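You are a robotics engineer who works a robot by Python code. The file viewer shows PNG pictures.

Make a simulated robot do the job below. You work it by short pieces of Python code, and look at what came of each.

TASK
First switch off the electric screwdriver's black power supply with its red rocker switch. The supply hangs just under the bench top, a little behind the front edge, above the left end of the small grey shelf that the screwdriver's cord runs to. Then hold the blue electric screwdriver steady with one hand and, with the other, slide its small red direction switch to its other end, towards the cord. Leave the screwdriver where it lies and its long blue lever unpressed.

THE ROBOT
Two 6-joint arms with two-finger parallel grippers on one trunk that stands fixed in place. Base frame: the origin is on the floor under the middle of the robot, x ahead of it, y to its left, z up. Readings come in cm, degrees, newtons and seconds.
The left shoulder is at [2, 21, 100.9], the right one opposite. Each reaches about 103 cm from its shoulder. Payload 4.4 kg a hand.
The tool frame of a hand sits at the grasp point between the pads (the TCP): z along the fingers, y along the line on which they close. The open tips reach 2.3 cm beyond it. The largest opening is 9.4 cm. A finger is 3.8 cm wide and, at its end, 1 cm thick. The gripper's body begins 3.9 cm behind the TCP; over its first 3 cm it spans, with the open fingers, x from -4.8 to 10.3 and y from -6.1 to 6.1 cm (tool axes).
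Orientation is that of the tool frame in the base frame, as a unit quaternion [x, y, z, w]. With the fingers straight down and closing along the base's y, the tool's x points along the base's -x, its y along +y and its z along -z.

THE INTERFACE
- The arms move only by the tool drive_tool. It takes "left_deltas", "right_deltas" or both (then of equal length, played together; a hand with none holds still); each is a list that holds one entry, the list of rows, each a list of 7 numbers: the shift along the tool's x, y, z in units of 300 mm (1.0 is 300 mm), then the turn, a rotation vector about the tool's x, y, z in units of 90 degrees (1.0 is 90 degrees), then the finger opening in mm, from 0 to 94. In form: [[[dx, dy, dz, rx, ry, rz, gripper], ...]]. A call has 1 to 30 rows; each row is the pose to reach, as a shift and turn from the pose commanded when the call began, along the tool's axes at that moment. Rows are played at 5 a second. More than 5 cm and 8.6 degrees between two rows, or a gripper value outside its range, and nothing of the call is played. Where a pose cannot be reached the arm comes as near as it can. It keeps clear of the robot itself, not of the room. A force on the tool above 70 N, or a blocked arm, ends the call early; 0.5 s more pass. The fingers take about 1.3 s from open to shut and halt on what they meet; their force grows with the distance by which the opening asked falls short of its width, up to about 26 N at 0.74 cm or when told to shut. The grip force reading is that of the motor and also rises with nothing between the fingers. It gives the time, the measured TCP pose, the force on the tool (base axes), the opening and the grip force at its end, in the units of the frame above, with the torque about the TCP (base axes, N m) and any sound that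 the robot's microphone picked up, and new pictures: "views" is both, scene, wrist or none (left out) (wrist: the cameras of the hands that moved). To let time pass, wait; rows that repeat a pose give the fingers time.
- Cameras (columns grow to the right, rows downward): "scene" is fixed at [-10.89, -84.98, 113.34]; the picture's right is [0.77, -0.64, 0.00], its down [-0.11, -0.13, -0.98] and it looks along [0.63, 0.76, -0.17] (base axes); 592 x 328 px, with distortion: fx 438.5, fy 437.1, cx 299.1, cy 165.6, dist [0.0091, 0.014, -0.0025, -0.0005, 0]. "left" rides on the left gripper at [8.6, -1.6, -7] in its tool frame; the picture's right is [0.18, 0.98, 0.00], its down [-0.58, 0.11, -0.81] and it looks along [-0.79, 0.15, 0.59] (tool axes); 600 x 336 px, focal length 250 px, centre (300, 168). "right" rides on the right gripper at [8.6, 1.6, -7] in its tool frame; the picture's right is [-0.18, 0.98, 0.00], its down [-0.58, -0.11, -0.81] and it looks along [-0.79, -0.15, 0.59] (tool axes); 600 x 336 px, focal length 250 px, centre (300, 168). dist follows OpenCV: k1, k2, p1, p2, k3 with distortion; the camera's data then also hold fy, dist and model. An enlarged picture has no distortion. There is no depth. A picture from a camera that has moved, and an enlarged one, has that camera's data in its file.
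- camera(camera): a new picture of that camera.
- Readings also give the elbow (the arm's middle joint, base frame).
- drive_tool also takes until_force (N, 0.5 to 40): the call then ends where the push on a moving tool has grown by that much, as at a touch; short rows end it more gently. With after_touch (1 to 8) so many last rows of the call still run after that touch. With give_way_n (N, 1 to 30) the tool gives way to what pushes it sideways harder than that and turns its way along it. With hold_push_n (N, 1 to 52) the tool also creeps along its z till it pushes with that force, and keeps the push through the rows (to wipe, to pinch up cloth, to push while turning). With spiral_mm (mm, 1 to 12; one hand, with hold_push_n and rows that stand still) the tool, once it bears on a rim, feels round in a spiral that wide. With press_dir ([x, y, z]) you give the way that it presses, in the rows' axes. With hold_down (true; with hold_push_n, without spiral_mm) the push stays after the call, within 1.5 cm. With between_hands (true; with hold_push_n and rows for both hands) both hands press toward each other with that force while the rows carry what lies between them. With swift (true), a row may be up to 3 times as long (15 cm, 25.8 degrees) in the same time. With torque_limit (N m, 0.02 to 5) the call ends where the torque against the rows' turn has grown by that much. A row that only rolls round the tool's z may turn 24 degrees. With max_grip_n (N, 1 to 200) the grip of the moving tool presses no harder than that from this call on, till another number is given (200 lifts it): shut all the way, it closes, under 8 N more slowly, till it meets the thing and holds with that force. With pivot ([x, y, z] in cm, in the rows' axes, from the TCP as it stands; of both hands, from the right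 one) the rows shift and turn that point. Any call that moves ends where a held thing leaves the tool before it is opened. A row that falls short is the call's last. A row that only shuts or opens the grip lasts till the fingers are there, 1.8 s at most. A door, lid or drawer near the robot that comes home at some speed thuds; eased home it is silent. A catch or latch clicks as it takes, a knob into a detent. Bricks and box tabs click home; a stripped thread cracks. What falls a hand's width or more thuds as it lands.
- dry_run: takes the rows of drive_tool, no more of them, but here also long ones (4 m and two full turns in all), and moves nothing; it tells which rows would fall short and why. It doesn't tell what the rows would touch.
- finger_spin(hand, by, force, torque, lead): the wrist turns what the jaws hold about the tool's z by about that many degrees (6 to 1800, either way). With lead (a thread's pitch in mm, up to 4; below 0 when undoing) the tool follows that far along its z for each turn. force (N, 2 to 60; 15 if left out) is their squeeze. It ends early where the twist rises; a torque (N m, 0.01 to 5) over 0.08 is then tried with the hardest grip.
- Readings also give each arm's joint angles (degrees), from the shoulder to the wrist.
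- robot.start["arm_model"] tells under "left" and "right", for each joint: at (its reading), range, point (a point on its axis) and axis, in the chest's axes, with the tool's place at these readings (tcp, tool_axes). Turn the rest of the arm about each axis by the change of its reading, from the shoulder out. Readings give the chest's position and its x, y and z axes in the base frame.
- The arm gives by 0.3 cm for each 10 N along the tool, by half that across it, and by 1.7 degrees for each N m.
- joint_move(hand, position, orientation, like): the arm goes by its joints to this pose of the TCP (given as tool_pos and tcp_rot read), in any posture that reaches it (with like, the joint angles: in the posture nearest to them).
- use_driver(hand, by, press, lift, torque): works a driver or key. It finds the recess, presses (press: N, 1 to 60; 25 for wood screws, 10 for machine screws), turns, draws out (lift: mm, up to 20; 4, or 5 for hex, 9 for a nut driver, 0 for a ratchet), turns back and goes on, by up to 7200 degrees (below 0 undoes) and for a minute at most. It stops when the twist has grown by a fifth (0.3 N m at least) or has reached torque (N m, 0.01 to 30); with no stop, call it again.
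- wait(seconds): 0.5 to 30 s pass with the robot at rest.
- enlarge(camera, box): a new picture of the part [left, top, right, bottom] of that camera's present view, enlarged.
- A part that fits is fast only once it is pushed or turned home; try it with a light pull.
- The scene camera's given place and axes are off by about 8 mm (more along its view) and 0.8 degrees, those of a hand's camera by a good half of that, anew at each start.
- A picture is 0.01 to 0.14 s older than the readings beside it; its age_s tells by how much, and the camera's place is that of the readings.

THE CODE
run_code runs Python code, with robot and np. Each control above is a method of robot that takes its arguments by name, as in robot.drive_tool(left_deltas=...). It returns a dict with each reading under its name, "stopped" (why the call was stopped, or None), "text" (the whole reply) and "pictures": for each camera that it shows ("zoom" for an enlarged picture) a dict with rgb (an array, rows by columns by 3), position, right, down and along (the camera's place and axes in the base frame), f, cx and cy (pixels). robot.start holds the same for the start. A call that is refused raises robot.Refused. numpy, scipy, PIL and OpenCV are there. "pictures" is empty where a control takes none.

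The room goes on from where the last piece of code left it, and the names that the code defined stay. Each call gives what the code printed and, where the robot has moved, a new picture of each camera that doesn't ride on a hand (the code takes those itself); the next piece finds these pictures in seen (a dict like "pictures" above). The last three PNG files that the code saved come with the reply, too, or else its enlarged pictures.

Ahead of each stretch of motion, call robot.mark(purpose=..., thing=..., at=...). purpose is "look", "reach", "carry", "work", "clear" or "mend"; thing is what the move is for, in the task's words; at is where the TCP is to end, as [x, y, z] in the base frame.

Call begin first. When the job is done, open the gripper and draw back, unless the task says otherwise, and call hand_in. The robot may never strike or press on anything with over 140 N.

Request:
begin()

```text
The code runs in /workdir/runs/start0.
time: 0.0
left_tool_pos: [54.01, 20.95, 105.04]
left_tcp_rot: [0.0, 1.0, 0.0, 0.0]
left_ft_force: [-0.3, 0.6, 0.7]
left_wrist_torque: [0.01, -0.03, -0.02]
left_grip_width: 9.42
left_gripper_force: 0.0
left_joint angles: [-15.2, 21.8, 0.0, 113.5, -24.5, 52.8, 31.5]
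left_elbow: [22.26, 30.14, 142.18]
right_tool_pos: [55.51, -19.8, 101.22]
right_tcp_rot: [0.0, 1.0, -0.001, 0.0]
right_ft_force: [0.0, 0.0, 1.0]
right_wrist_torque: [-0.01, 0.02, -0.01]
right_grip_width: 9.4
right_gripper_force: 0.1
right_joint angles: [-14.5, 26.1, 0.0, 113.9, -26.4, 48.4, 33.6]
right_elbow: [25.44, -29.36, 140.7]
chest position: [0.03, -0.01, 100.88]
chest axes: [[1.0, 0.0, 0.0], [0.0, 1.0, 0.0], [0.0, 0.0, 1.0]]
at 0 s; pictures: scene
```

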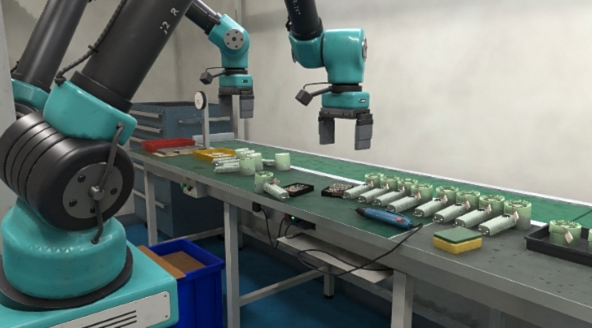

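```python
from PIL import Image
import json
print(robot.start.keys())
print(robot.start['arm_model'])
def save(p,name,scale=1):
    im=Image.fromarray(np.asarray(p['rgb']).astype(np.uint8))
    if scale!=1: im=im.resize((int(im.width*scale),int(im.height*scale)),Image.LANCZOS)
    im.save(name)
def info(p):
    return {k:(np.round(v,4).tolist() if not isinstance(v,str) else v) for k,v in p.items() if k!='rgb'}
r=robot.enlarge(camera='scene',box=[230,170,370,270]); z1=r['pictures']['zoom']; print(info(z1), z1['rgb'].shape); save(z1,'z1.png')
r=robot.camera(camera='left'); L0=r['pictures']['left']; print(info(L0)); save(L0,'l0.png',2)
r=robot.camera(camera='right'); R0=r['pictures']['right']; print(info(R0)); save(R0,'r0.png',2)
```

```text
dict_keys(['stopped', 'text', 'time', 'left_tool_pos', 'left_tcp_rot', 'left_ft_force', 'left_wrist_torque', 'left_grip_width', 'left_gripper_force', 'left_joint angles', 'left_elbow', 'right_tool_pos', 'right_tcp_rot', 'right_ft_force', 'right_wrist_torque', 'right_grip_width', 'right_gripper_force', 'right_joint angles', 'right_elbow', 'chest position', 'chest axes', 'pictures', 'arm_model'])
{'left': {'at': [-15.16, 21.79, 0.0, 113.47, -24.54, 52.83, 31.5], 'range': [[-129.0, 129.0], [-84.0, 118.0], [0.0, 0.0], [2.0, 147.0], [-164.0, 164.0], [-115.0, 115.0], [-172.0, 172.0]], 'point': [[2.0, 14.84, -16.77], [2.0, 20.96, 0.0], [7.03, 24.15, 12.7], [22.43, 30.13, 41.25], [33.3, 25.46, 37.07], [54.1, 20.99, 21.85], [54.1, 20.99, 14.85]], 'axis': [[0.0, 0.3429, 0.9394], [0.2616, 0.9067, -0.331], [0.0, 0.0, 0.0], [0.2616, 0.9067, -0.331], [-0.6794, 0.4165, 0.6042], [0.5227, 0.8525, 0.0], [0.0, 0.0001, 1.0]], 'slides': [False, False, False, False, False, False, False], 'tcp': [54.1, 20.99, 4.15], 'tool_axes': [[-1.0, 0.0001, 0.0], [0.0001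, 1.0, 0.0], [0.0, -0.0001, -1.0]]}, 'right': {'at': [-14.47, 26.09, 0.0, 113.85, -26.35, 48.4, 33.57], 'range': [[-129.0, 129.0], [-84.0, 118.0], [0.0, 0.0], [2.0, 147.0], [-164.0, 164.0], [-115.0, 115.0], [-172.0, 172.0]], 'point': [[2.0, -14.84, -16.77], [2.0, -20.96, 0.0], [7.97, -23.83, 12.36], [25.48, -29.05, 39.83], [35.9, -24.32, 34.72], [55.5, -19.79, 18.0], [55.5, -19.79, 11.0]], 'axis': [[0.0, 0.3429, -0.9394], [-0.25, 0.9096, 0.332], [0.0, 0.0, 0.0], [-0.25, 0.9096, 0.332], [0.6232, 0.4136, -0.6638], [-0.5529, 0.8332, 0.0], [0.0001, 0.0001, -1.0]], 'slides': [False, False, False, False, False, False, False], 'tcp': [55.5, -19.78, 0.3], 'tool_axes': [[-1.0, 0.0, -0.0001], [0.0, 1.0, 0.0001], [0.0001, 0.0001, -1.0]]}}
{'position': [-10.89, -84.98, 113.34], 'right': [0.7681, -0.6404, 0.0], 'down': [-0.112, -0.1343, -0.9846], 'along': [0.6305, 0.7562, -0.1749], 'f': 1432.1, 'cx': 292.8, 'cy': -14.4, 'age_s': 0.074} (328, 592, 3)
{'position': [45.41, 19.42, 111.99], 'right': [-0.1867, 0.9824, -0.0016], 'down': [0.5817, 0.112, 0.8057], 'along': [0.7916, 0.1494, -0.5924], 'f': 249.5, 'cx': 300.0, 'cy': 168.0, 'age_s': 0.088}
{'position': [46.92, -18.05, 108.15], 'right': [0.1829, 0.9831, -0.0014], 'down': [0.5822, -0.1072, 0.8059], 'along': [0.7922, -0.1483, -0.592], 'f': 249.5, 'cx': 300.0, 'cy': 168.0, 'age_s': 0.071}
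at 0 s; pictures: z1.png, l0.png, r0.png
```

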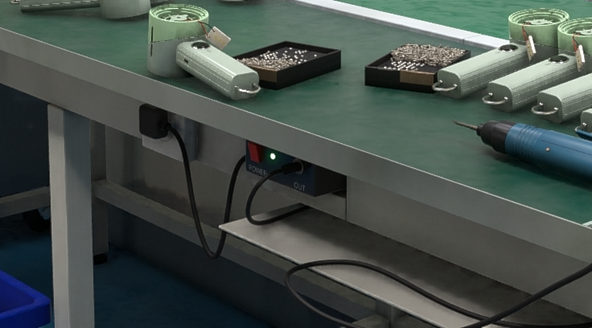

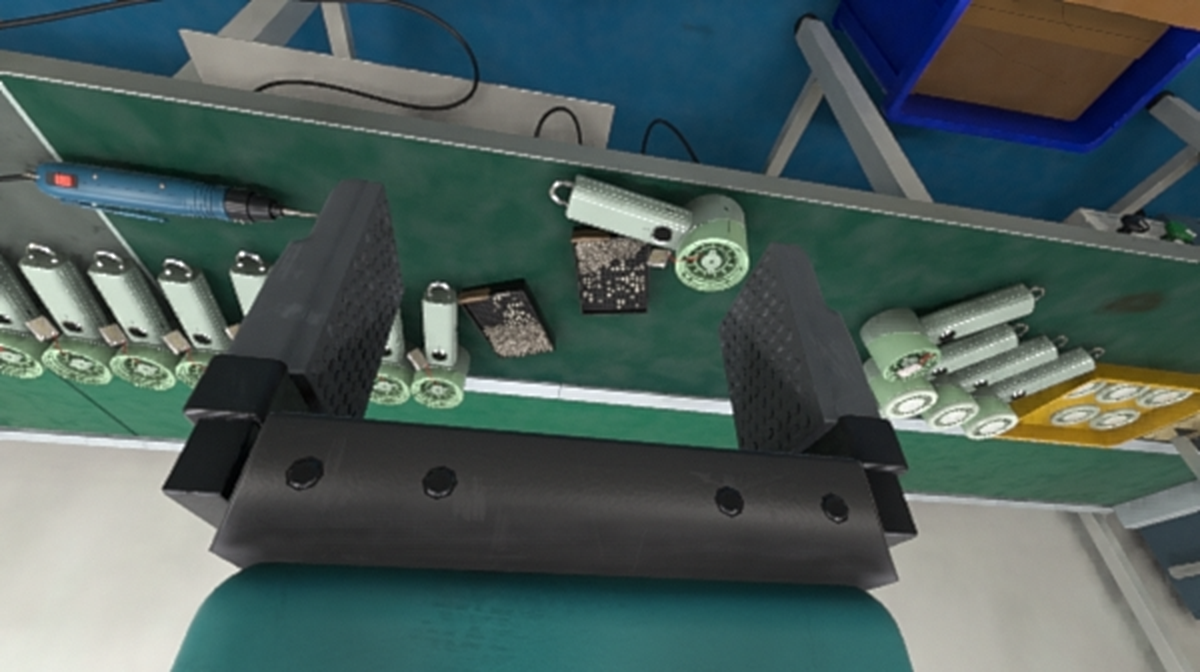

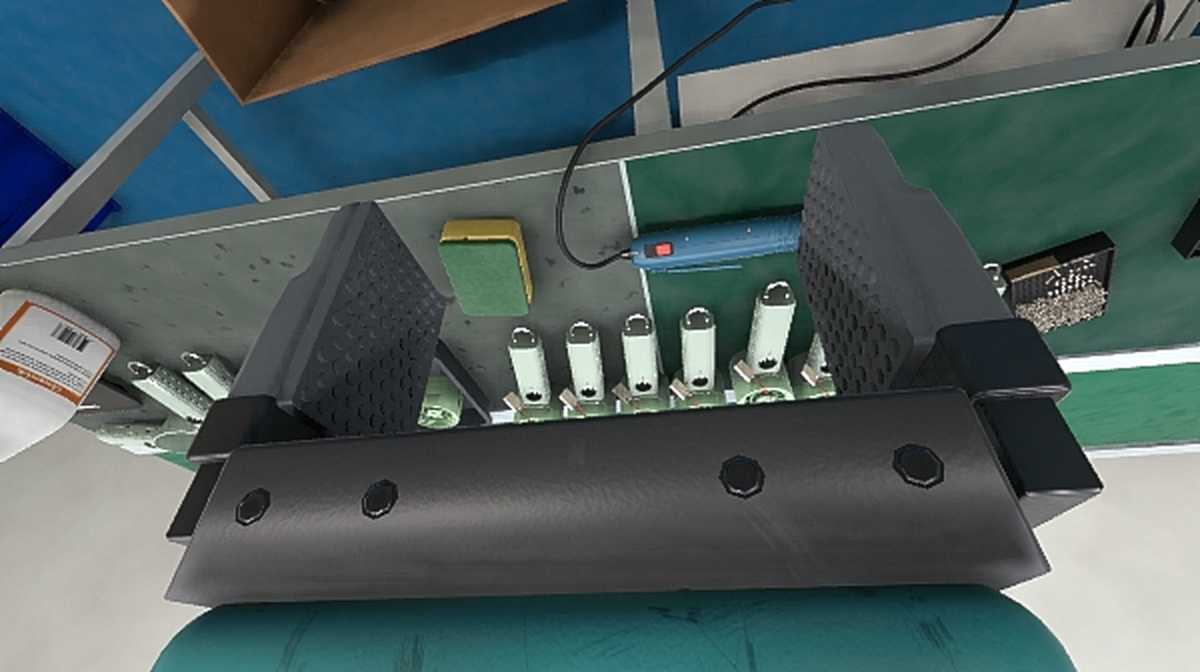

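```python
r=robot.enlarge(camera='scene',box=[270,200,330,234]); z2=r['pictures']['zoom']; print(info(z2), z2['rgb'].shape); save(z2,'z2.png',2)
r=robot.enlarge(camera='scene',box=[345,190,435,240]); z3=r['pictures']['zoom']; print(info(z3), z3['rgb'].shape); save(z3,'z3.png',2)
r=robot.enlarge(camera='right',box=[300,90,410,152]); z4=r['pictures']['zoom']; print(info(z4), z4['rgb'].shape); save(z4,'z4.png',2)
```

```text
{'position': [-10.89, -84.98, 113.34], 'right': [0.7681, -0.6404, 0.0], 'down': [-0.112, -0.1343, -0.9846], 'along': [0.6305, 0.7562, -0.1749], 'f': 4211.0, 'cx': 287.3, 'cy': -331.4, 'age_s': 0.074} (328, 592, 3)
{'position': [-10.89, -84.98, 113.34], 'right': [0.7681, -0.6404, 0.0], 'down': [-0.112, -0.1343, -0.9846], 'along': [0.6305, 0.7562, -0.1749], 'f': 2861.9, 'cx': -297.2, 'cy': -159.9, 'age_s': 0.074} (328, 592, 3)
{'position': [46.92, -18.05, 108.15], 'right': [0.1829, 0.9831, -0.0014], 'down': [0.5822, -0.1072, 0.8059], 'along': [0.7922, -0.1483, -0.592], 'f': 1351.9, 'cx': 1.9, 'cy': 422.7, 'age_s': 0.071} (336, 600, 3)
at 0 s; pictures: z2.png, z3.png, z4.png
```

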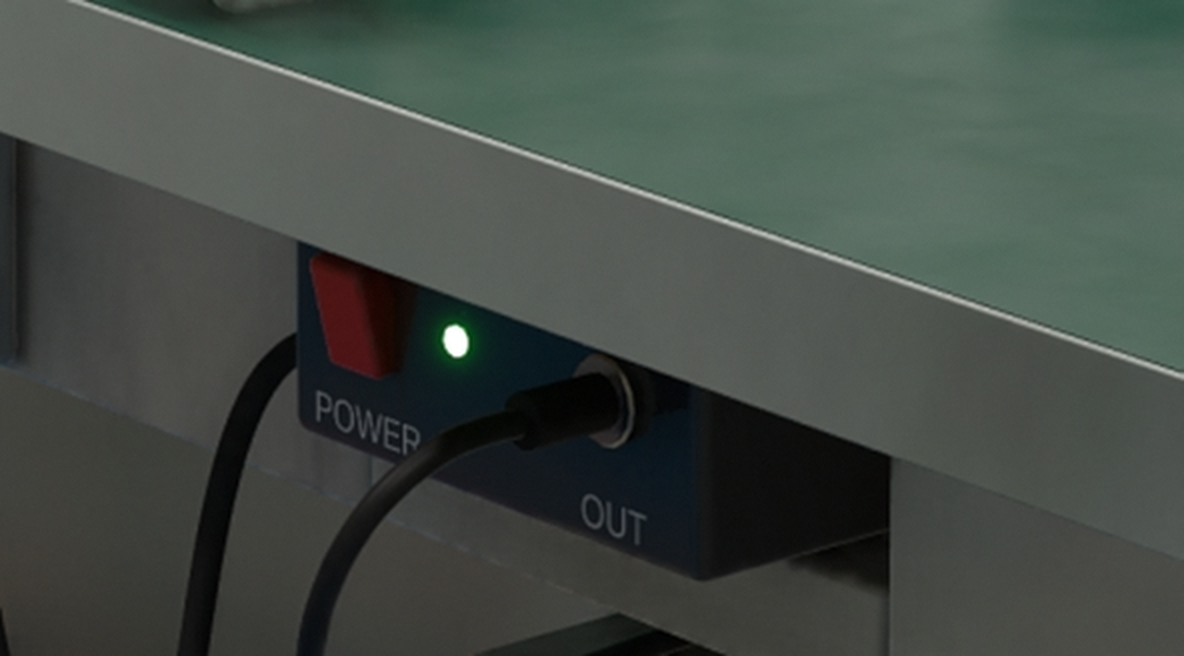

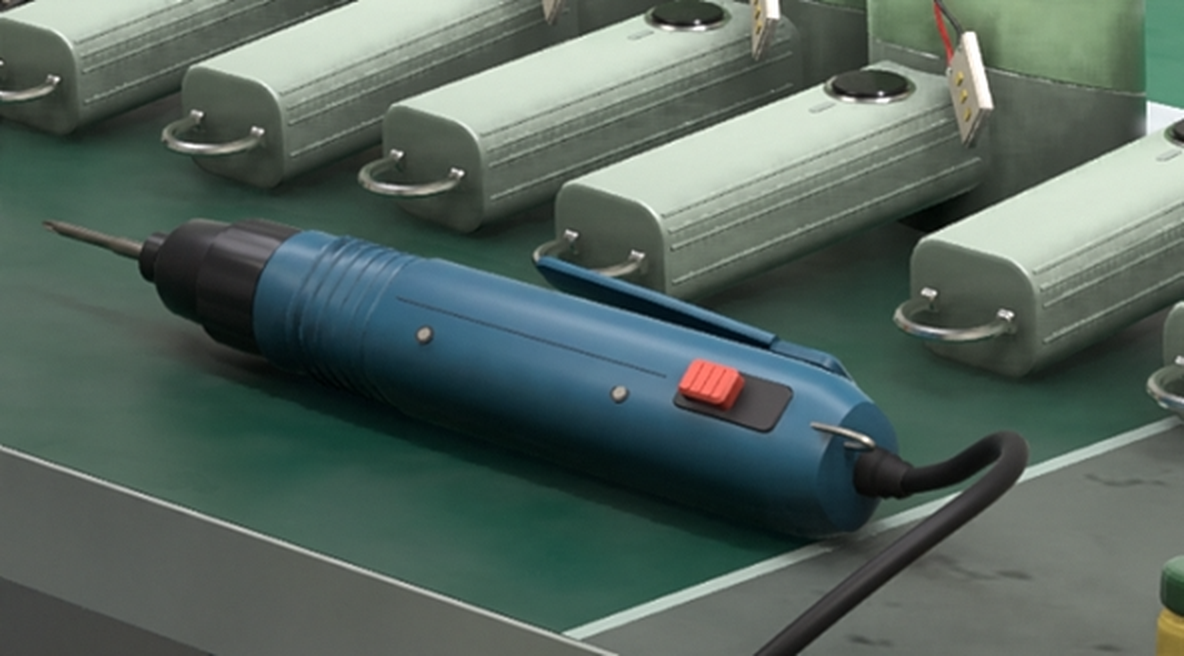

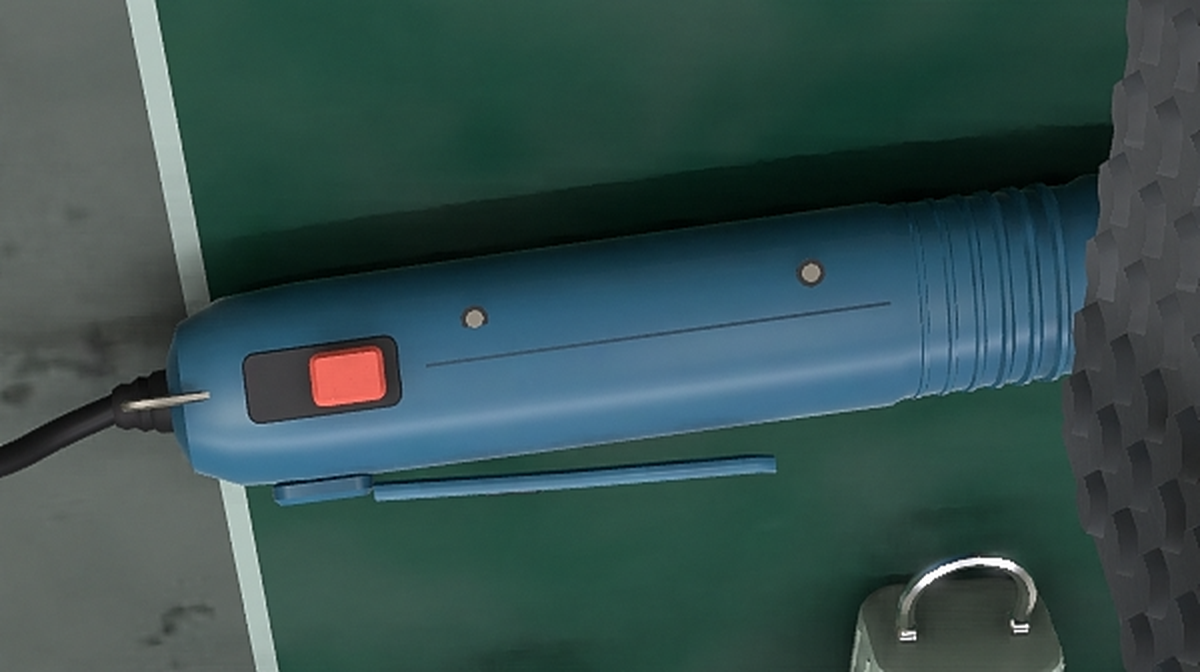

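```python
r=robot.enlarge(camera='left',box=[0,50,170,145]); z5=r['pictures']['zoom']; print(info(z5), z5['rgb'].shape); save(z5,'z5.png',2)
r=robot.enlarge(camera='left',box=[230,30,400,125]); z6=r['pictures']['zoom']; print(info(z6), z6['rgb'].shape); save(z6,'z6.png',2)
r=robot.enlarge(camera='scene',box=[220,160,440,300]); z7=r['pictures']['zoom']; print(info(z7), z7['rgb'].shape); save(z7,'z7.png',2)
```

```text
{'position': [45.41, 19.42, 111.99], 'right': [-0.1867, 0.9824, -0.0016], 'down': [0.5817, 0.112, 0.8057], 'along': [0.7916, 0.1494, -0.5924], 'f': 880.5, 'cx': 1058.8, 'cy': 416.8, 'age_s': 0.088} (336, 600, 3)
{'position': [45.41, 19.42, 111.99], 'right': [-0.1867, 0.9824, -0.0016], 'down': [0.5817, 0.112, 0.8057], 'along': [0.7916, 0.1494, -0.5924], 'f': 880.5, 'cx': 247.1, 'cy': 487.4, 'age_s': 0.088} (336, 600, 3)
{'position': [-10.89, -84.98, 113.34], 'right': [0.7681, -0.6404, 0.0], 'down': [-0.112, -0.1343, -0.9846], 'along': [0.6305, 0.7562, -0.1749], 'f': 1023.5, 'cx': 223.8, 'cy': 13.0, 'age_s': 0.074} (328, 592, 3)
at 0 s; pictures: z5.png, z6.png, z7.png
```

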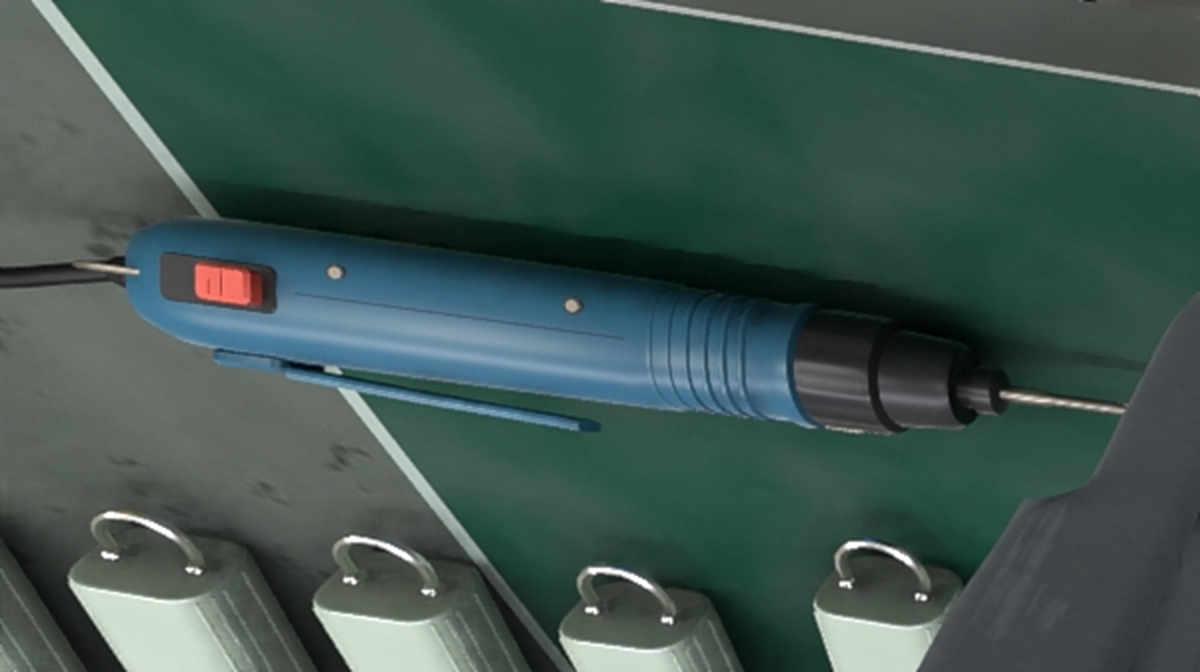

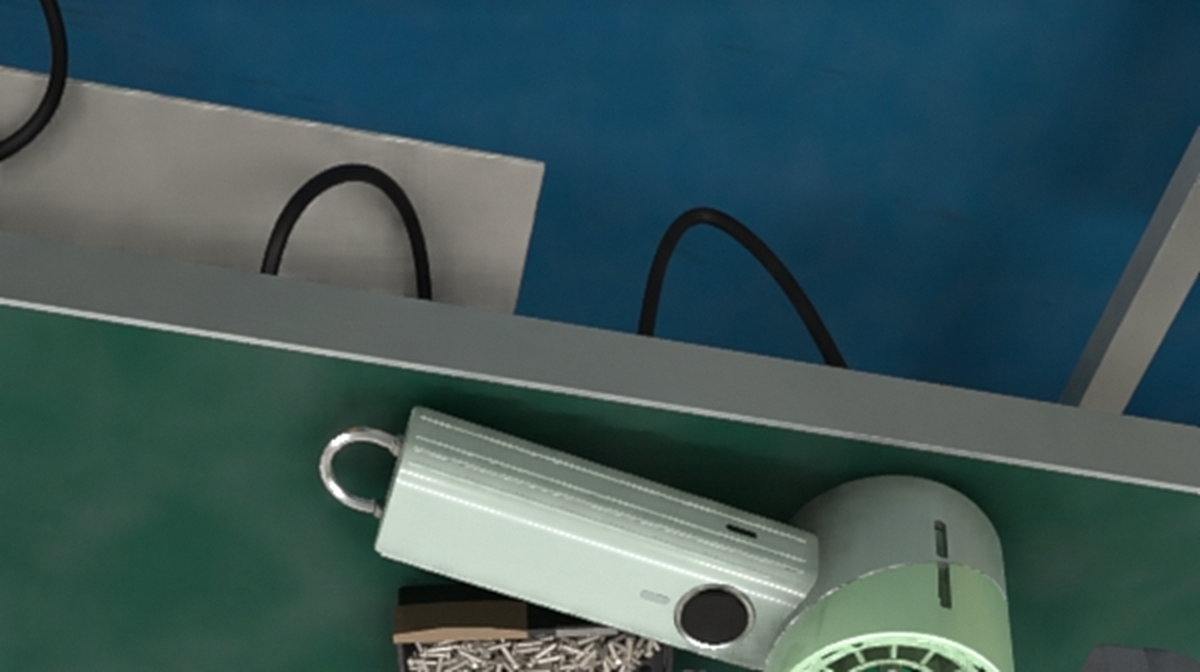

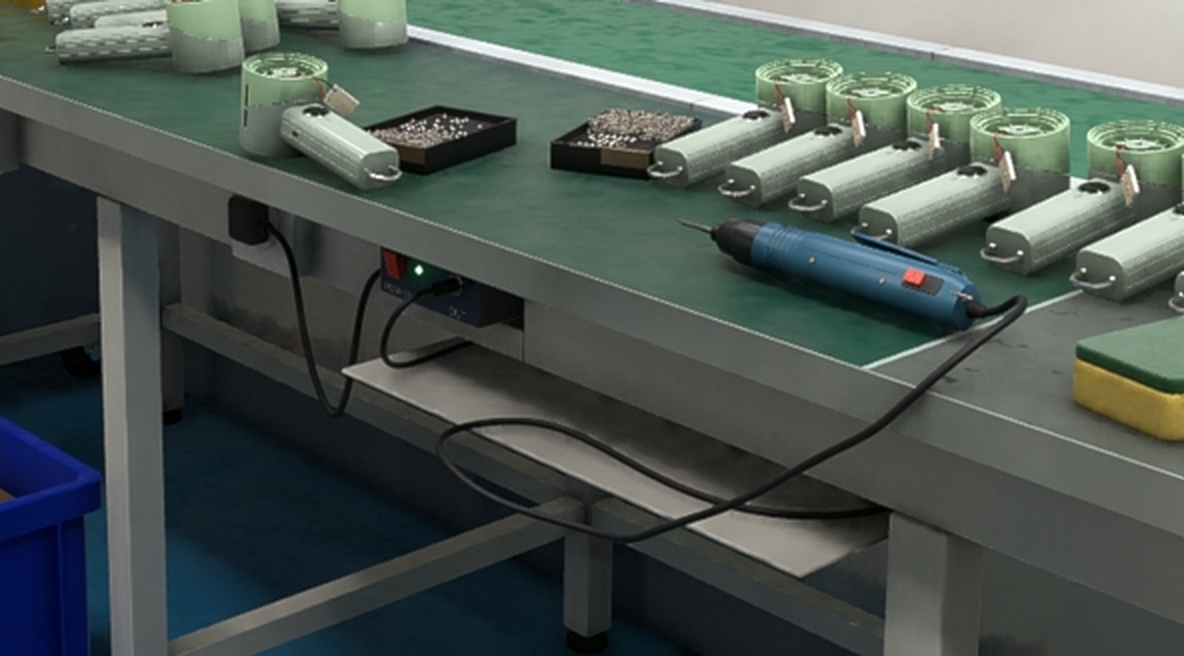

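```python
def ray(p,u,v,s=2):
    u=u/s; v=v/s
    d=np.array(p['along'])+np.array(p['right'])*(u-p['cx'])/p['f']+np.array(p['down'])*(v-p['cy'])/p['f']
    return np.array(p['position'],float), d/np.linalg.norm(d)
def tri(*rays):
    A=np.zeros((3,3));b=np.zeros(3)
    for o,d in rays:
        M=np.eye(3)-np.outer(d,d);A+=M;b+=M@o
    x=np.linalg.solve(A,b)
    return np.round(x,2),[round(float(np.linalg.norm(np.cross(x-o,d))),2) for o,d in rays]
def onp(r,ax,val):
    o,d=r; return np.round(o+d*(val-o[ax])/d[ax],2)
def proj(p,X,s=2):
    q=np.array(X,float)-np.array(p['position'])
    z=q@np.array(p['along'])
    return np.round([s*(p['cx']+p['f']*(q@np.array(p['right']))/z), s*(p['cy']+p['f']*(q@np.array(p['down']))/z)],1)
pts={
'rivet1':[(z3,619,394),(z4,474,318),(z5,336,272)],
'rivet2':[(z3,425,335),(z4,811,272),(z5,573,305)],
'line_a':[(z3,667,376),(z4,427,366),(z5,295,293)],
'line_b':[(z3,397,297),(z4,890,303),(z5,624,339)],
'slider':[(z3,711,378),(z4,347,376),(z5,222,283)],
'levertip':[(z3,540,259),(z4,776,464),(z5,590,426)],
'matcorner':[(z3,565,637),(R0,621,161),(L0,0,77)],
'shelfL':[(z7,343,371),(z6,544,163)],
'shelfR':[(z7,802,577),(R0,679,76),(L0,180,31)],
}
for k,v in pts.items():
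    rs=[ray(*a) for a in v]
    print(k,tri(*rs), 'hands only', tri(*rs[1:]) if len(rs)>2 else '')
```

```text
rivet1 (array([ 76.87, -16.14,  78.42]), [1.36, 1.29, 0.57]) hands only (array([ 77.14, -16.23,  77.21]), [0.65, 0.65])
rivet2 (array([ 76.77, -11.21,  78.53]), [1.38, 1.3, 0.56]) hands only (array([ 76.98, -11.18,  77.37]), [0.65, 0.65])
line_a (array([ 77.3 , -16.94,  78.87]), [1.4, 1.29, 0.56]) hands only (array([ 77.55, -17.02,  77.68]), [0.63, 0.63])
line_b (array([ 77.17, -10.12,  79.  ]), [1.39, 1.31, 0.56]) hands only (array([ 77.39, -10.08,  77.82]), [0.65, 0.65])
slider (array([ 77.08, -18.15,  79.12]), [1.44, 1.32, 0.58]) hands only (array([ 77.35, -18.26,  77.88]), [0.64, 0.64])
levertip (array([ 79.72, -11.73,  79.57]), [1.51, 1.33, 0.59]) hands only (array([ 80.02, -11.73,  78.31]), [0.6, 0.6])
matcorner (array([ 70.46, -20.26,  76.07]), [1.2, 1.45, 0.85]) hands only (array([ 71.  , -20.75,  74.35]), [0.87, 0.87])
shelfL (array([71.39, 25.56, 64.13]), [0.25, 0.25]) hands only 
shelfR (array([ 71.95, -15.12,  62.5 ]), [1.11, 1.49, 0.73]) hands only (array([ 71.91, -15.07,  61.5 ]), [1.0, 1.0])
at 0 s; pictures: none, as the robot has not moved
```

```python
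from scipy.spatial.transform import Rotation as Rot
import cv2, time
state={k:robot.start[k] for k in robot.start if k not in('pictures','text','arm_model')}
def upd(r):
    for k in r:
        if k not in('pictures','text'): state[k]=r[k]
    return r
def pose(h): return np.array(state[h+'_tool_pos'],float), Rot.from_quat(state[h+'_tcp_rot'])
def mosaic(cam,k=4):
    w,h=600//k,336//k
    img=np.zeros((336*k,600*k,3),np.uint8)
    for j in range(k):
        for i in range(k):
            p=robot.enlarge(camera=cam,box=[i*w,j*h,(i+1)*w,(j+1)*h])['pictures']['zoom']
            img[j*336:(j+1)*336,i*600:(i+1)*600]=p['rgb']
            if i==0 and j==0: out={kk:p[kk] for kk in p if kk!='rgb'}
    out['rgb']=img; out['cam']=cam
    out['tcp']=np.array(state[cam+'_tool_pos'],float); out['quat']=np.array(state[cam+'_tcp_rot'],float); out['grip']=state[cam+'_grip_width']
    return out
t=time.time()
ML0=mosaic('left'); MR0=mosaic('right'); print(time.time()-t)
print(info(ML0)); print(info(MR0))
save(ML0,'ml0.png',0.75); save(MR0,'mr0.png',0.75)
for x in (70.5,72,73,74,75,76,77):
    print(x,'rocker top',onp(ray(z2,335,262),0,x),'bottom',onp(ray(z2,358,376),0,x),'edge top',onp(ray(z2,335,90),0,x),'edge under',onp(ray(z2,335,255),0,x))
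```

```text
16.265504360198975
{'position': [45.41, 19.42, 111.99], 'right': [-0.1867, 0.9824, -0.0016], 'down': [0.5817, 0.112, 0.8057], 'along': [0.7916, 0.1494, -0.5924], 'f': 997.9, 'cx': 1200.0, 'cy': 672.0, 'age_s': 0.088, 'cam': 'left', 'tcp': [54.01, 20.95, 105.04], 'quat': [0.0, 1.0, 0.0, 0.0], 'grip': 9.42}
{'position': [46.92, -18.05, 108.15], 'right': [0.1829, 0.9831, -0.0014], 'down': [0.5822, -0.1072, 0.8059], 'along': [0.7922, -0.1483, -0.592], 'f': 997.9, 'cx': 1200.0, 'cy': 672.0, 'age_s': 0.071, 'cam': 'right', 'tcp': [55.51, -19.8, 101.22], 'quat': [0.0, 1.0, -0.001, 0.0], 'grip': 9.4}
70.5 rocker top [70.5  18.7  74.71] bottom [70.5  18.11 72.93] edge top [70.5  18.68 77.6 ] edge under [70.5  18.7  74.83]
72 rocker top [72.   20.61 74.  ] bottom [72.   20.01 72.19] edge top [72.   20.59 76.94] edge under [72.   20.61 74.12]
73 rocker top [73.   21.88 73.53] bottom [73.   21.28 71.69] edge top [73.   21.86 76.5 ] edge under [73.   21.88 73.65]
74 rocker top [74.   23.16 73.05] bottom [74.   22.55 71.2 ] edge top [74.   23.13 76.06] edge under [74.   23.16 73.18]
75 rocker top [75.   24.43 72.58] bottom [75.   23.81 70.7 ] edge top [75.   24.41 75.62] edge under [75.   24.43 72.7 ]
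76 rocker top [76.   25.71 72.1 ] bottom [76.   25.08 70.2 ] edge top [76.   25.68 75.18] edge under [76.   25.71 72.23]
77 rocker top [77.   26.98 71.63] bottom [77.   26.35 69.71] edge top [77.   26.96 74.74] edge under [77.   26.98 71.76]
at 0 s; pictures: ml0.png, mr0.png
```

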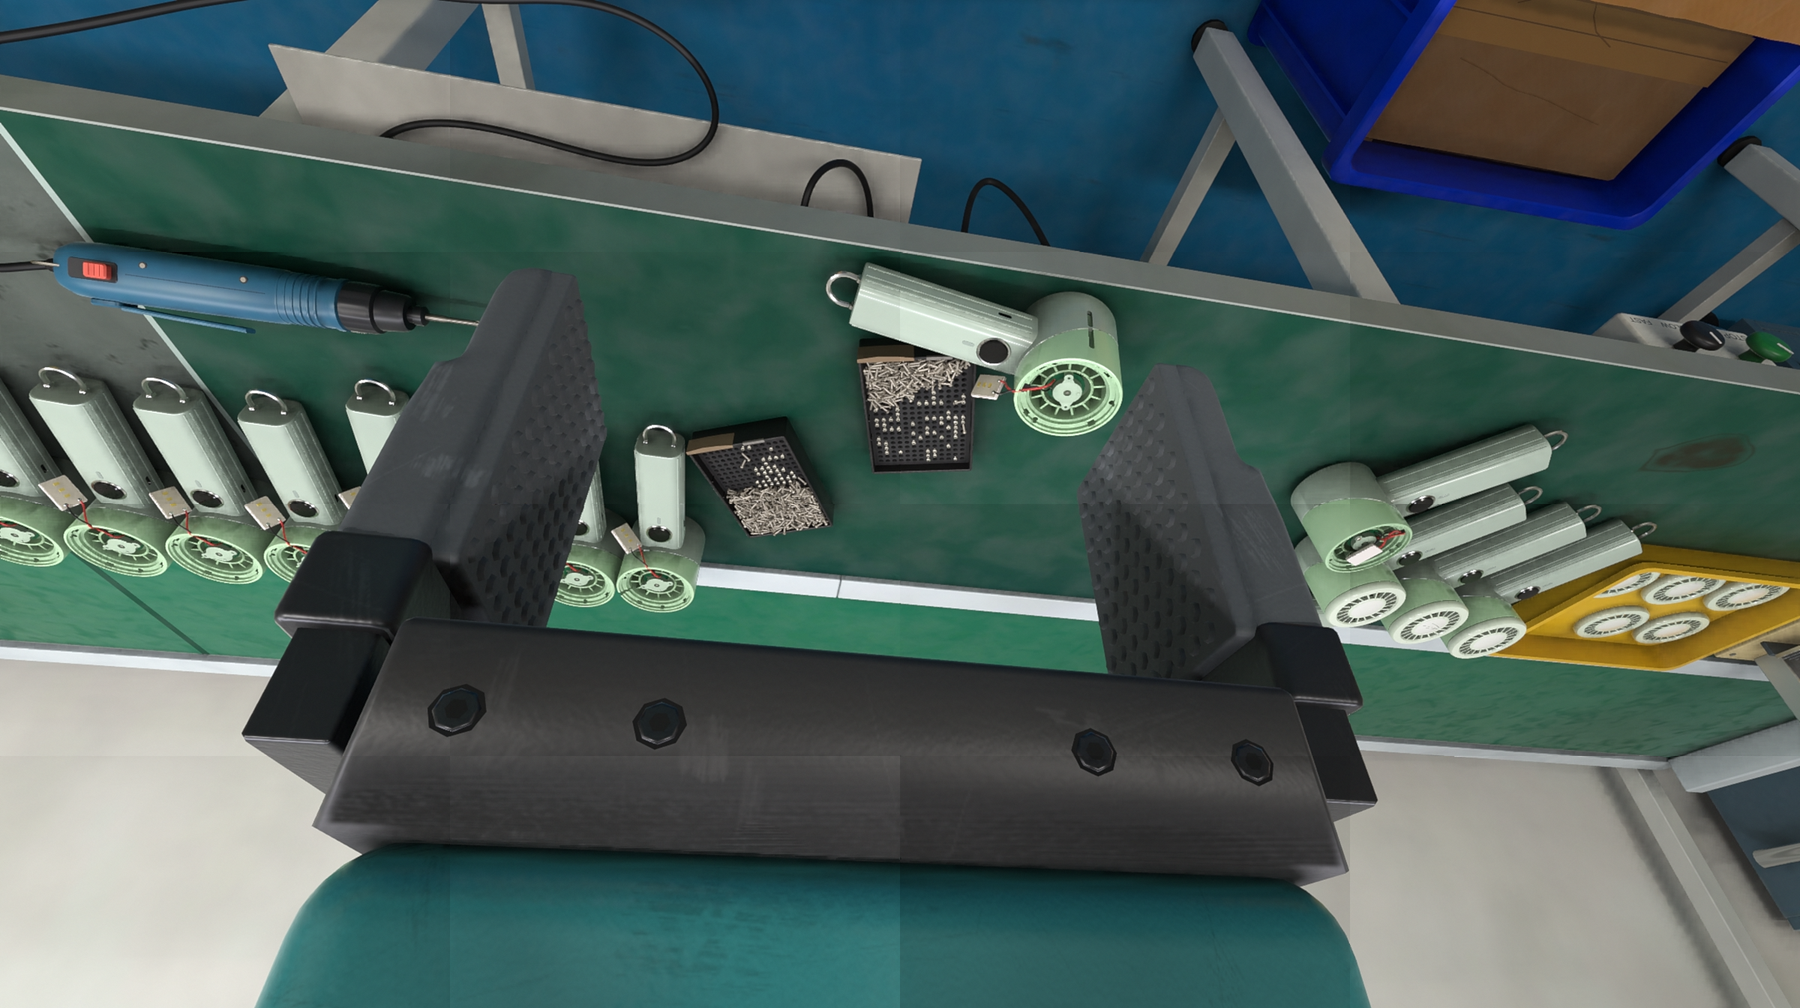

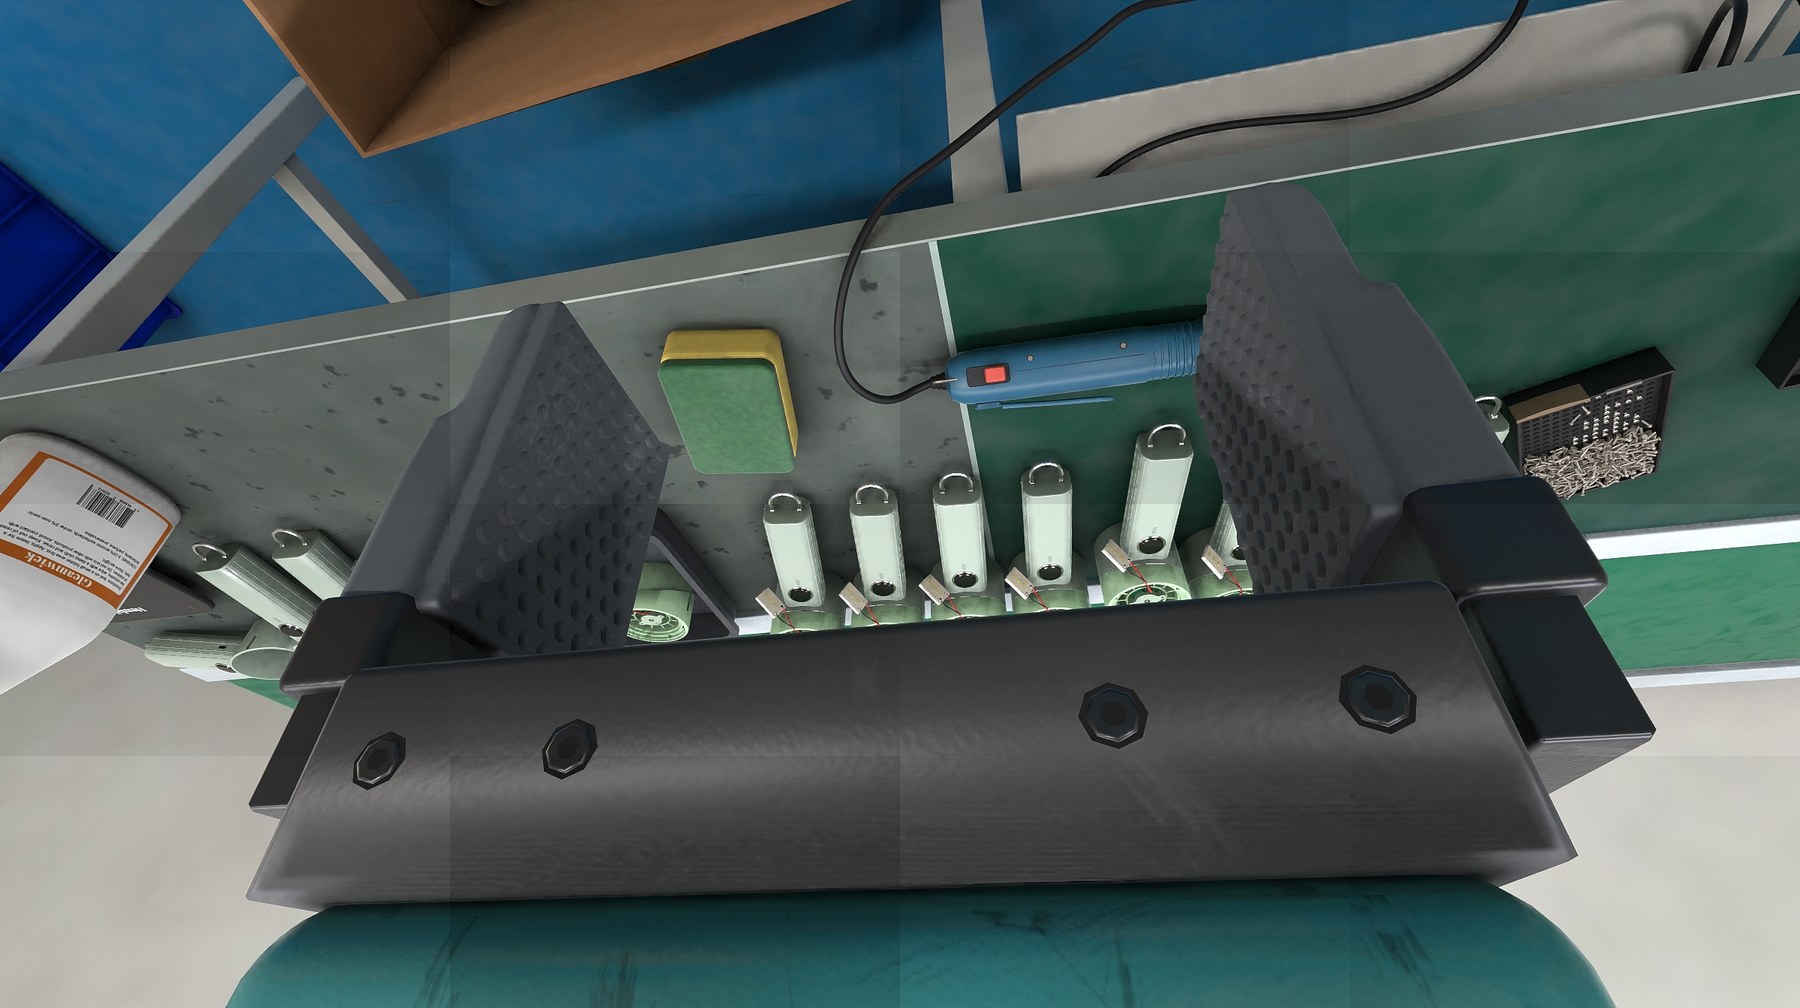

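```python
r=robot.enlarge(camera='scene',box=[300,102,392,154]); z8=r['pictures']['zoom']; print(info(z8)); save(z8,'z8.png',2)
r=robot.enlarge(camera='scene',box=[200,82,272,122]); z9=r['pictures']['zoom']; print(info(z9)); save(z9,'z9.png',2)
r=robot.enlarge(camera='scene',box=[180,10,420,155]); z10=r['pictures']['zoom']; print(info(z10)); save(z10,'z10.png',2)
for h,z in (('right',z8),('left',z9)):
    p,R=pose(h)
    for x in (1.9,-1.9):
        for y in (-5.7,-4.7,4.7,5.7):
            print(h,x,y,proj(z,p+R.apply([x,y,2.3])), proj(ML0 if h=='left' else MR0,p+R.apply([x,y,2.3]),0.75))
```

```text
{'position': [-10.89, -84.98, 113.34], 'right': [0.7681, -0.6404, 0.0], 'down': [-0.112, -0.1343, -0.9846], 'along': [0.6305, 0.7562, -0.1749], 'f': 2759.2, 'cx': 1.0, 'cy': 400.8, 'age_s': 0.074}
{'position': [-10.89, -84.98, 113.34], 'right': [0.7681, -0.6404, 0.0], 'down': [-0.112, -0.1343, -0.9846], 'along': [0.6305, 0.7562, -0.1749], 'f': 3587.5, 'cx': 811.2, 'cy': 684.9, 'age_s': 0.074}
{'position': [-10.89, -84.98, 113.34], 'right': [0.7681, -0.6404, 0.0], 'down': [-0.112, -0.1343, -0.9846], 'along': [0.6305, 0.7562, -0.1749], 'f': 993.0, 'cx': 293.8, 'cy': 352.0, 'age_s': 0.074}
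right 1.9 -5.7 [719.  737.5] [515.6 331.4]
right 1.9 -4.7 [673.1 729.8] [573.6 322.3]
right 1.9 4.7 [277.5 663.6] [1199.3  223.9]
right 1.9 5.7 [238.8 657.2] [1275.9  211.9]
right -1.9 -5.7 [877.9 713.2] [628.4 477.7]
right -1.9 -4.7 [831.9 705.9] [675.7 471.9]
right -1.9 4.7 [434.4 643.1] [1170.8  411.2]
right -1.9 5.7 [395.5 637. ] [1229.5  404. ]
left 1.9 -5.7 [656.7 753.6] [507.2 207.7]
left 1.9 -4.7 [624.  749.4] [584.2 220.1]
left 1.9 4.7 [335.8 712.3] [1212.1  321.4]
left 1.9 5.7 [307.  708.6] [1270.1  330.8]
left -1.9 -5.7 [850.9 740.4] [556.6 401. ]
left -1.9 -4.7 [817.6 736.4] [615.7 408.5]
left -1.9 4.7 [524.  700.7] [1112.2  471.1]
left -1.9 5.7 [494.7 697.1] [1159.5  477.1]
at 0 s; pictures: z8.png, z9.png, z10.png
```

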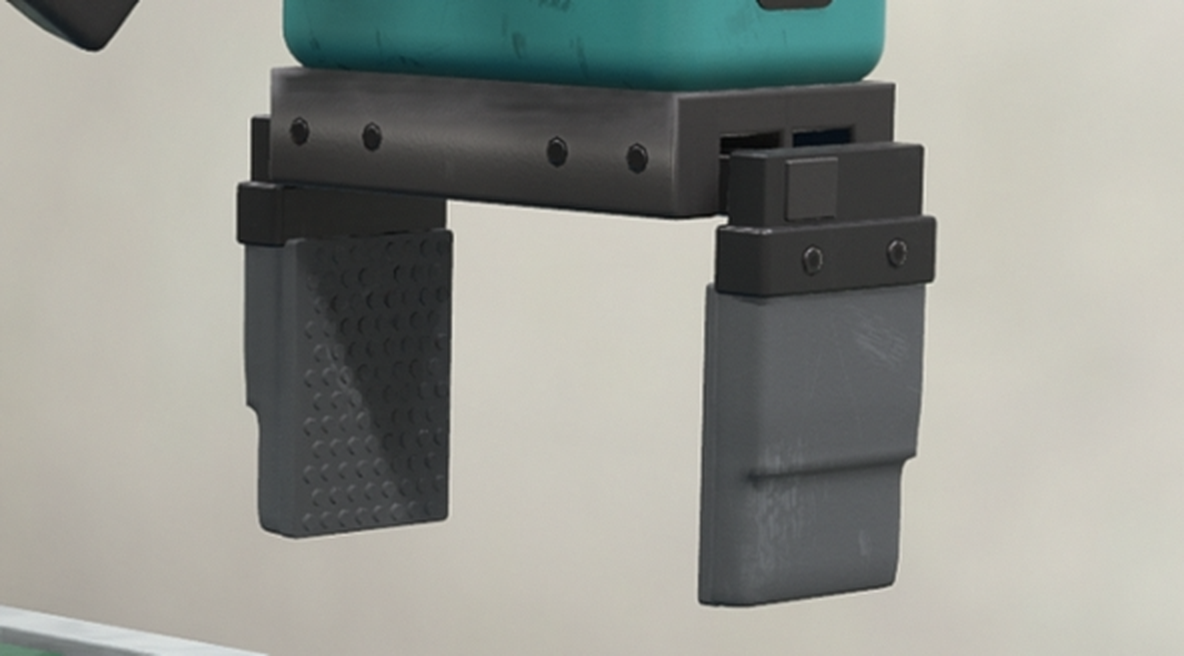

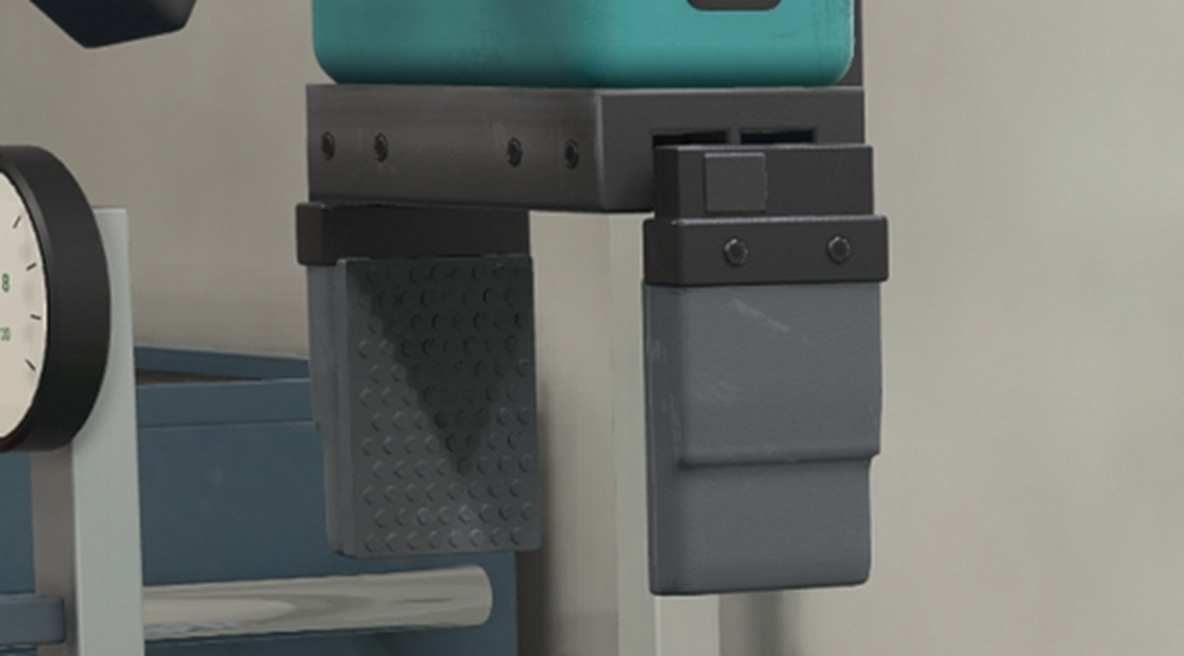

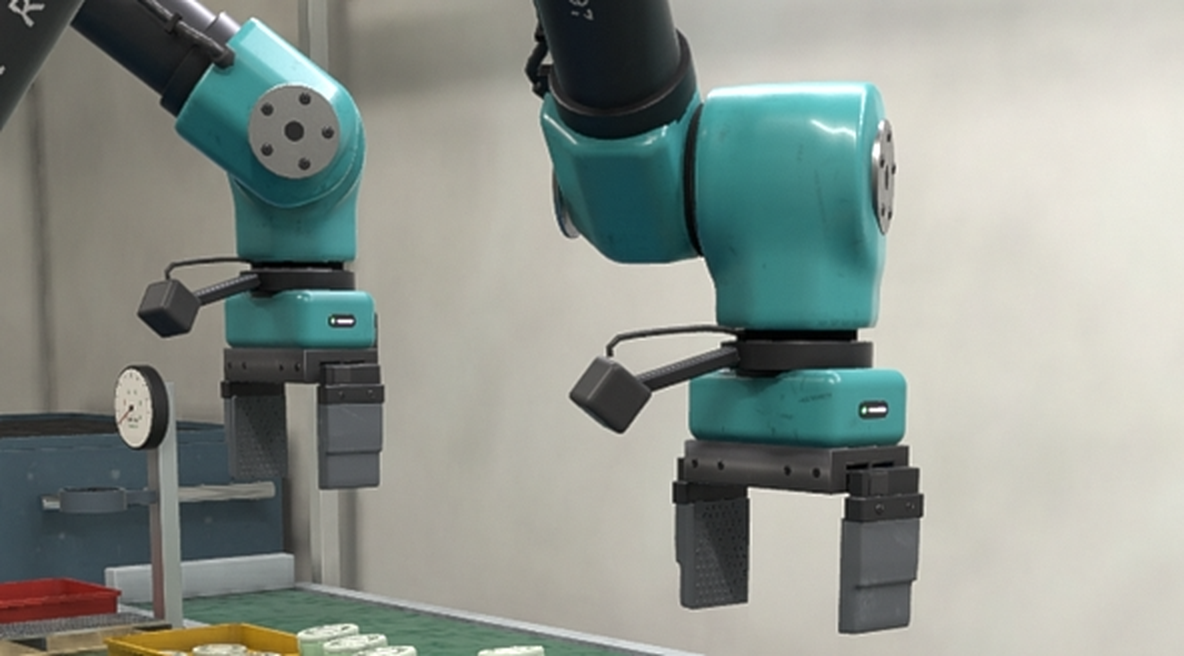

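```python
from scipy.optimize import least_squares
P0={h:pose(h) for h in('left','right')}
def tag(p,cam):
    p['cam']=cam
    if cam!='scene' and 'tcp' not in p:
        p['tcp']=np.array(state[cam+'_tool_pos'],float); p['quat']=np.array(state[cam+'_tcp_rot'],float); p['grip']=state[cam+'_grip_width']
    return p
for p in (z1,z2,z3,z7,z8,z9,z10): tag(p,'scene')
for p in (L0,z5,z6): tag(p,'left')
for p in (R0,z4): tag(p,'right')
def camR(p):
    M=np.array([p['right'],p['down'],p['along']],float).T
    U,_,Vt=np.linalg.svd(M); return U@Vt
CAL={c:np.zeros(7) for c in('scene','left','right')}
def fixed(p,cal=None):
    c=(cal or CAL)[p['cam']]
    if '_M' not in p: p['_M']=camR(p)
    M=p['_M']; M2=M@Rot.from_rotvec(np.radians(c[3:6])).as_matrix()
    return dict(position=np.array(p['position'],float)+M@c[:3],right=M2[:,0],down=M2[:,1],along=M2[:,2],f=p['f']*(1+c[6]),cx=p['cx'],cy=p['cy'])
def prj(p,X,s):
    q=X-p['position']; z=q@p['along']
    return s*np.array([p['cx']+p['f']*(q@p['right'])/z,p['cy']+p['f']*(q@p['down'])/z])
# gripper features: (picture, scale, hand pose, feature, u, v, sigma px)
def gfeat(name,g):
    xs,y1,y2,zs,xr,yr,zr,w,yi,zt=g
    k,a,b=name
    if k=='s': return np.array([xs,{-2:-y2,-1:-y1,1:y1,2:y2}[a],zs])
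    if k=='r': return np.array([xr*b,a*yr,zr])
    if k=='t': return np.array([a*w,b*yi,zt])
G=[]
def addg(p,s,hp,lst):
    for n,u,v,sg in lst: G.append((p,s,hp,n,u,v,sg))
addg(ML0,.75,P0['left'],[(('s',-2,0),457,710,2),(('s',-1,0),660,723,2),(('s',1,0),1094,752,2),(('s',2,0),1252,762,2),(('r',-1,1),313,825,3),(('r',1,1),1348,871,3),(('t',1,-1),575,275,4),(('t',-1,-1),606,436,4),(('t',1,1),1155,363,4),(('t',-1,1),1079,487,4)])
addg(MR0,.75,P0['right'],[(('s',-2,0),379,760,2),(('s',-1,0),569,748,2),(('s',1,0),1113,714,2),(('s',2,0),1378,698,2),(('r',-1,1),247,896,3),(('r',1,1),1577,855,3),(('t',1,-1),560,301,4),(('t',-1,-1),668,453,4),(('t',1,1),1230,190,4),(('t',-1,1),1196,385,6)])
addg(z8,2,P0['right'],[(('s',2,0),299,131,2),(('s',1,0),372,136,2),(('s',-1,0),557,151,2),(('s',-2,0),637,158,2),(('r',1,1),272,68,3),(('r',-1,1),677,94,3),(('r',-1,-1),895,82,3),(('t',1,1),297,539,3),(('t',-1,1),448,520,3),(('t',1,-1),698,603,3)])
addg(z9,2,P0['left'],[(('s',2,0),328,146,2),(('s',1,0),381,147,2),(('s',-1,0),515,152,2),(('s',-2,0),572,154,2),(('r',1,1),307,85,3),(('r',-1,1),600,91,3),(('r',-1,-1),864,87,3),(('t',1,1),355,558,3),(('t',-1,1),541,550,3),(('t',1,-1),651,594,3)])
W={k:[(p,2,u,v,2.5) for p,u,v in v_] for k,v_ in pts.items() if k not in('matcorner','shelfR','levertip','slider')}
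W['shelfR']=[(z7,2,802,577,2),(MR0,.75,1017,115,1.5),(ML0,.75,269,45,1.5)]
def solve(verbose=True):
    names=list(W)
    X0=[tri(*[ray(fixed(p),u,v,s) for p,s,u,v,_ in W[k]])[0] for k in names]
    g0=np.array([2.7,2.2,4,-4.8,2.6,4.9,-6,1.85,4.7,2.3])
    x0=np.concatenate([CAL['scene'],CAL['left'],CAL['right'],g0,np.ravel(X0)])
    def res(x,show=False):
        cal={'scene':x[0:7],'left':x[7:14],'right':x[14:21]}; g=x[21:31]; X=x[31:].reshape(-1,3)
        r=[cal['scene']/np.array([.6,.6,1,.6,.6,.6,.004]),cal['left']/np.array([.35,.35,.5,.4,.4,.4,.003]),cal['right']/np.array([.35,.35,.5,.4,.4,.4,.003]),(g[7:]-[1.88,4.7,2.3])/np.array([.08,.04,.04])]
        cache={}
        def F(p):
            if id(p) not in cache: cache[id(p)]=fixed(p,cal)
            return cache[id(p)]
        for p,s,hp,n,u,v,sg in G:
            e=prj(F(p),hp[0]+hp[1].apply(gfeat(n,g)),s)-[u,v]; r.append(e/sg)
            if show and np.abs(e/sg).max()>1.5: print(p['cam'],n,e.round(1))
        for k,Xk in zip(names,X):
            es=[]
            for p,s,u,v,sg in W[k]:
                e=prj(F(p),Xk,s)-[u,v]; r.append(e/sg); es.append(e.round(1).tolist())
            if show and not k.startswith('_'): print(k,Xk.round(2),es)
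        return np.concatenate(r)
    sol=least_squares(res,x0,loss='soft_l1',f_scale=2,x_scale='jac')
    x=sol.x; CAL.update({'scene':x[0:7],'left':x[7:14],'right':x[14:21]})
    if verbose:
        res(x,True)
        sd=np.sqrt(np.diag(np.linalg.inv(sol.jac.T@sol.jac)))
        for i,c in enumerate(CAL): print(c,CAL[c].round(3),'sd',sd[7*i:7*i+7].round(3))
        print('g',x[21:31].round(2),'cost',sol.cost)
    return dict(zip(names,x[31:].reshape(-1,3)))
np.set_printoptions(suppress=True,linewidth=160)
XW=solve()
```

```text
rivet1 [ 76.97 -16.65  77.26] [[0.9, -0.5], [0.4, -0.8], [-0.1, 0.1]]
rivet2 [ 76.96 -11.65  77.26] [[0.1, -0.1], [-0.0, -0.2], [-0.0, 0.2]]
line_a [ 77.37 -17.45  77.75] [[-0.6, -0.3], [-0.9, -0.4], [0.4, 0.8]]
line_b [ 77.39 -10.54  77.71] [[0.8, 0.5], [1.0, 0.2], [-0.6, -0.4]]
shelfL [71.76 26.45 60.81] [[-0.2, 0.1], [-0.1, 0.1]]
shelfR [ 72.12 -15.7   60.8 ] [[-1.2, 0.0], [-0.6, 1.2], [0.3, -0.7]]
scene [-0.027  0.715  0.142 -0.86  -0.167 -0.1    0.   ] sd [0.247 0.215 0.44  0.12  0.134 0.119 0.004]
left [ 0.521 -0.332 -1.136  0.158  0.022  0.047 -0.   ] sd [0.03  0.05  0.056 0.175 0.168 0.105 0.003]
right [-0.011  0.169  0.478 -0.481 -0.336 -0.048  0.001] sd [0.026 0.047 0.049 0.175 0.17  0.11  0.003]
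g [ 2.61  2.16  3.94 -4.83  2.55  4.72 -5.84  1.85  4.78  2.3 ] cost 13.04121816515044
at 0 s; pictures: none, as the robot has not moved
```

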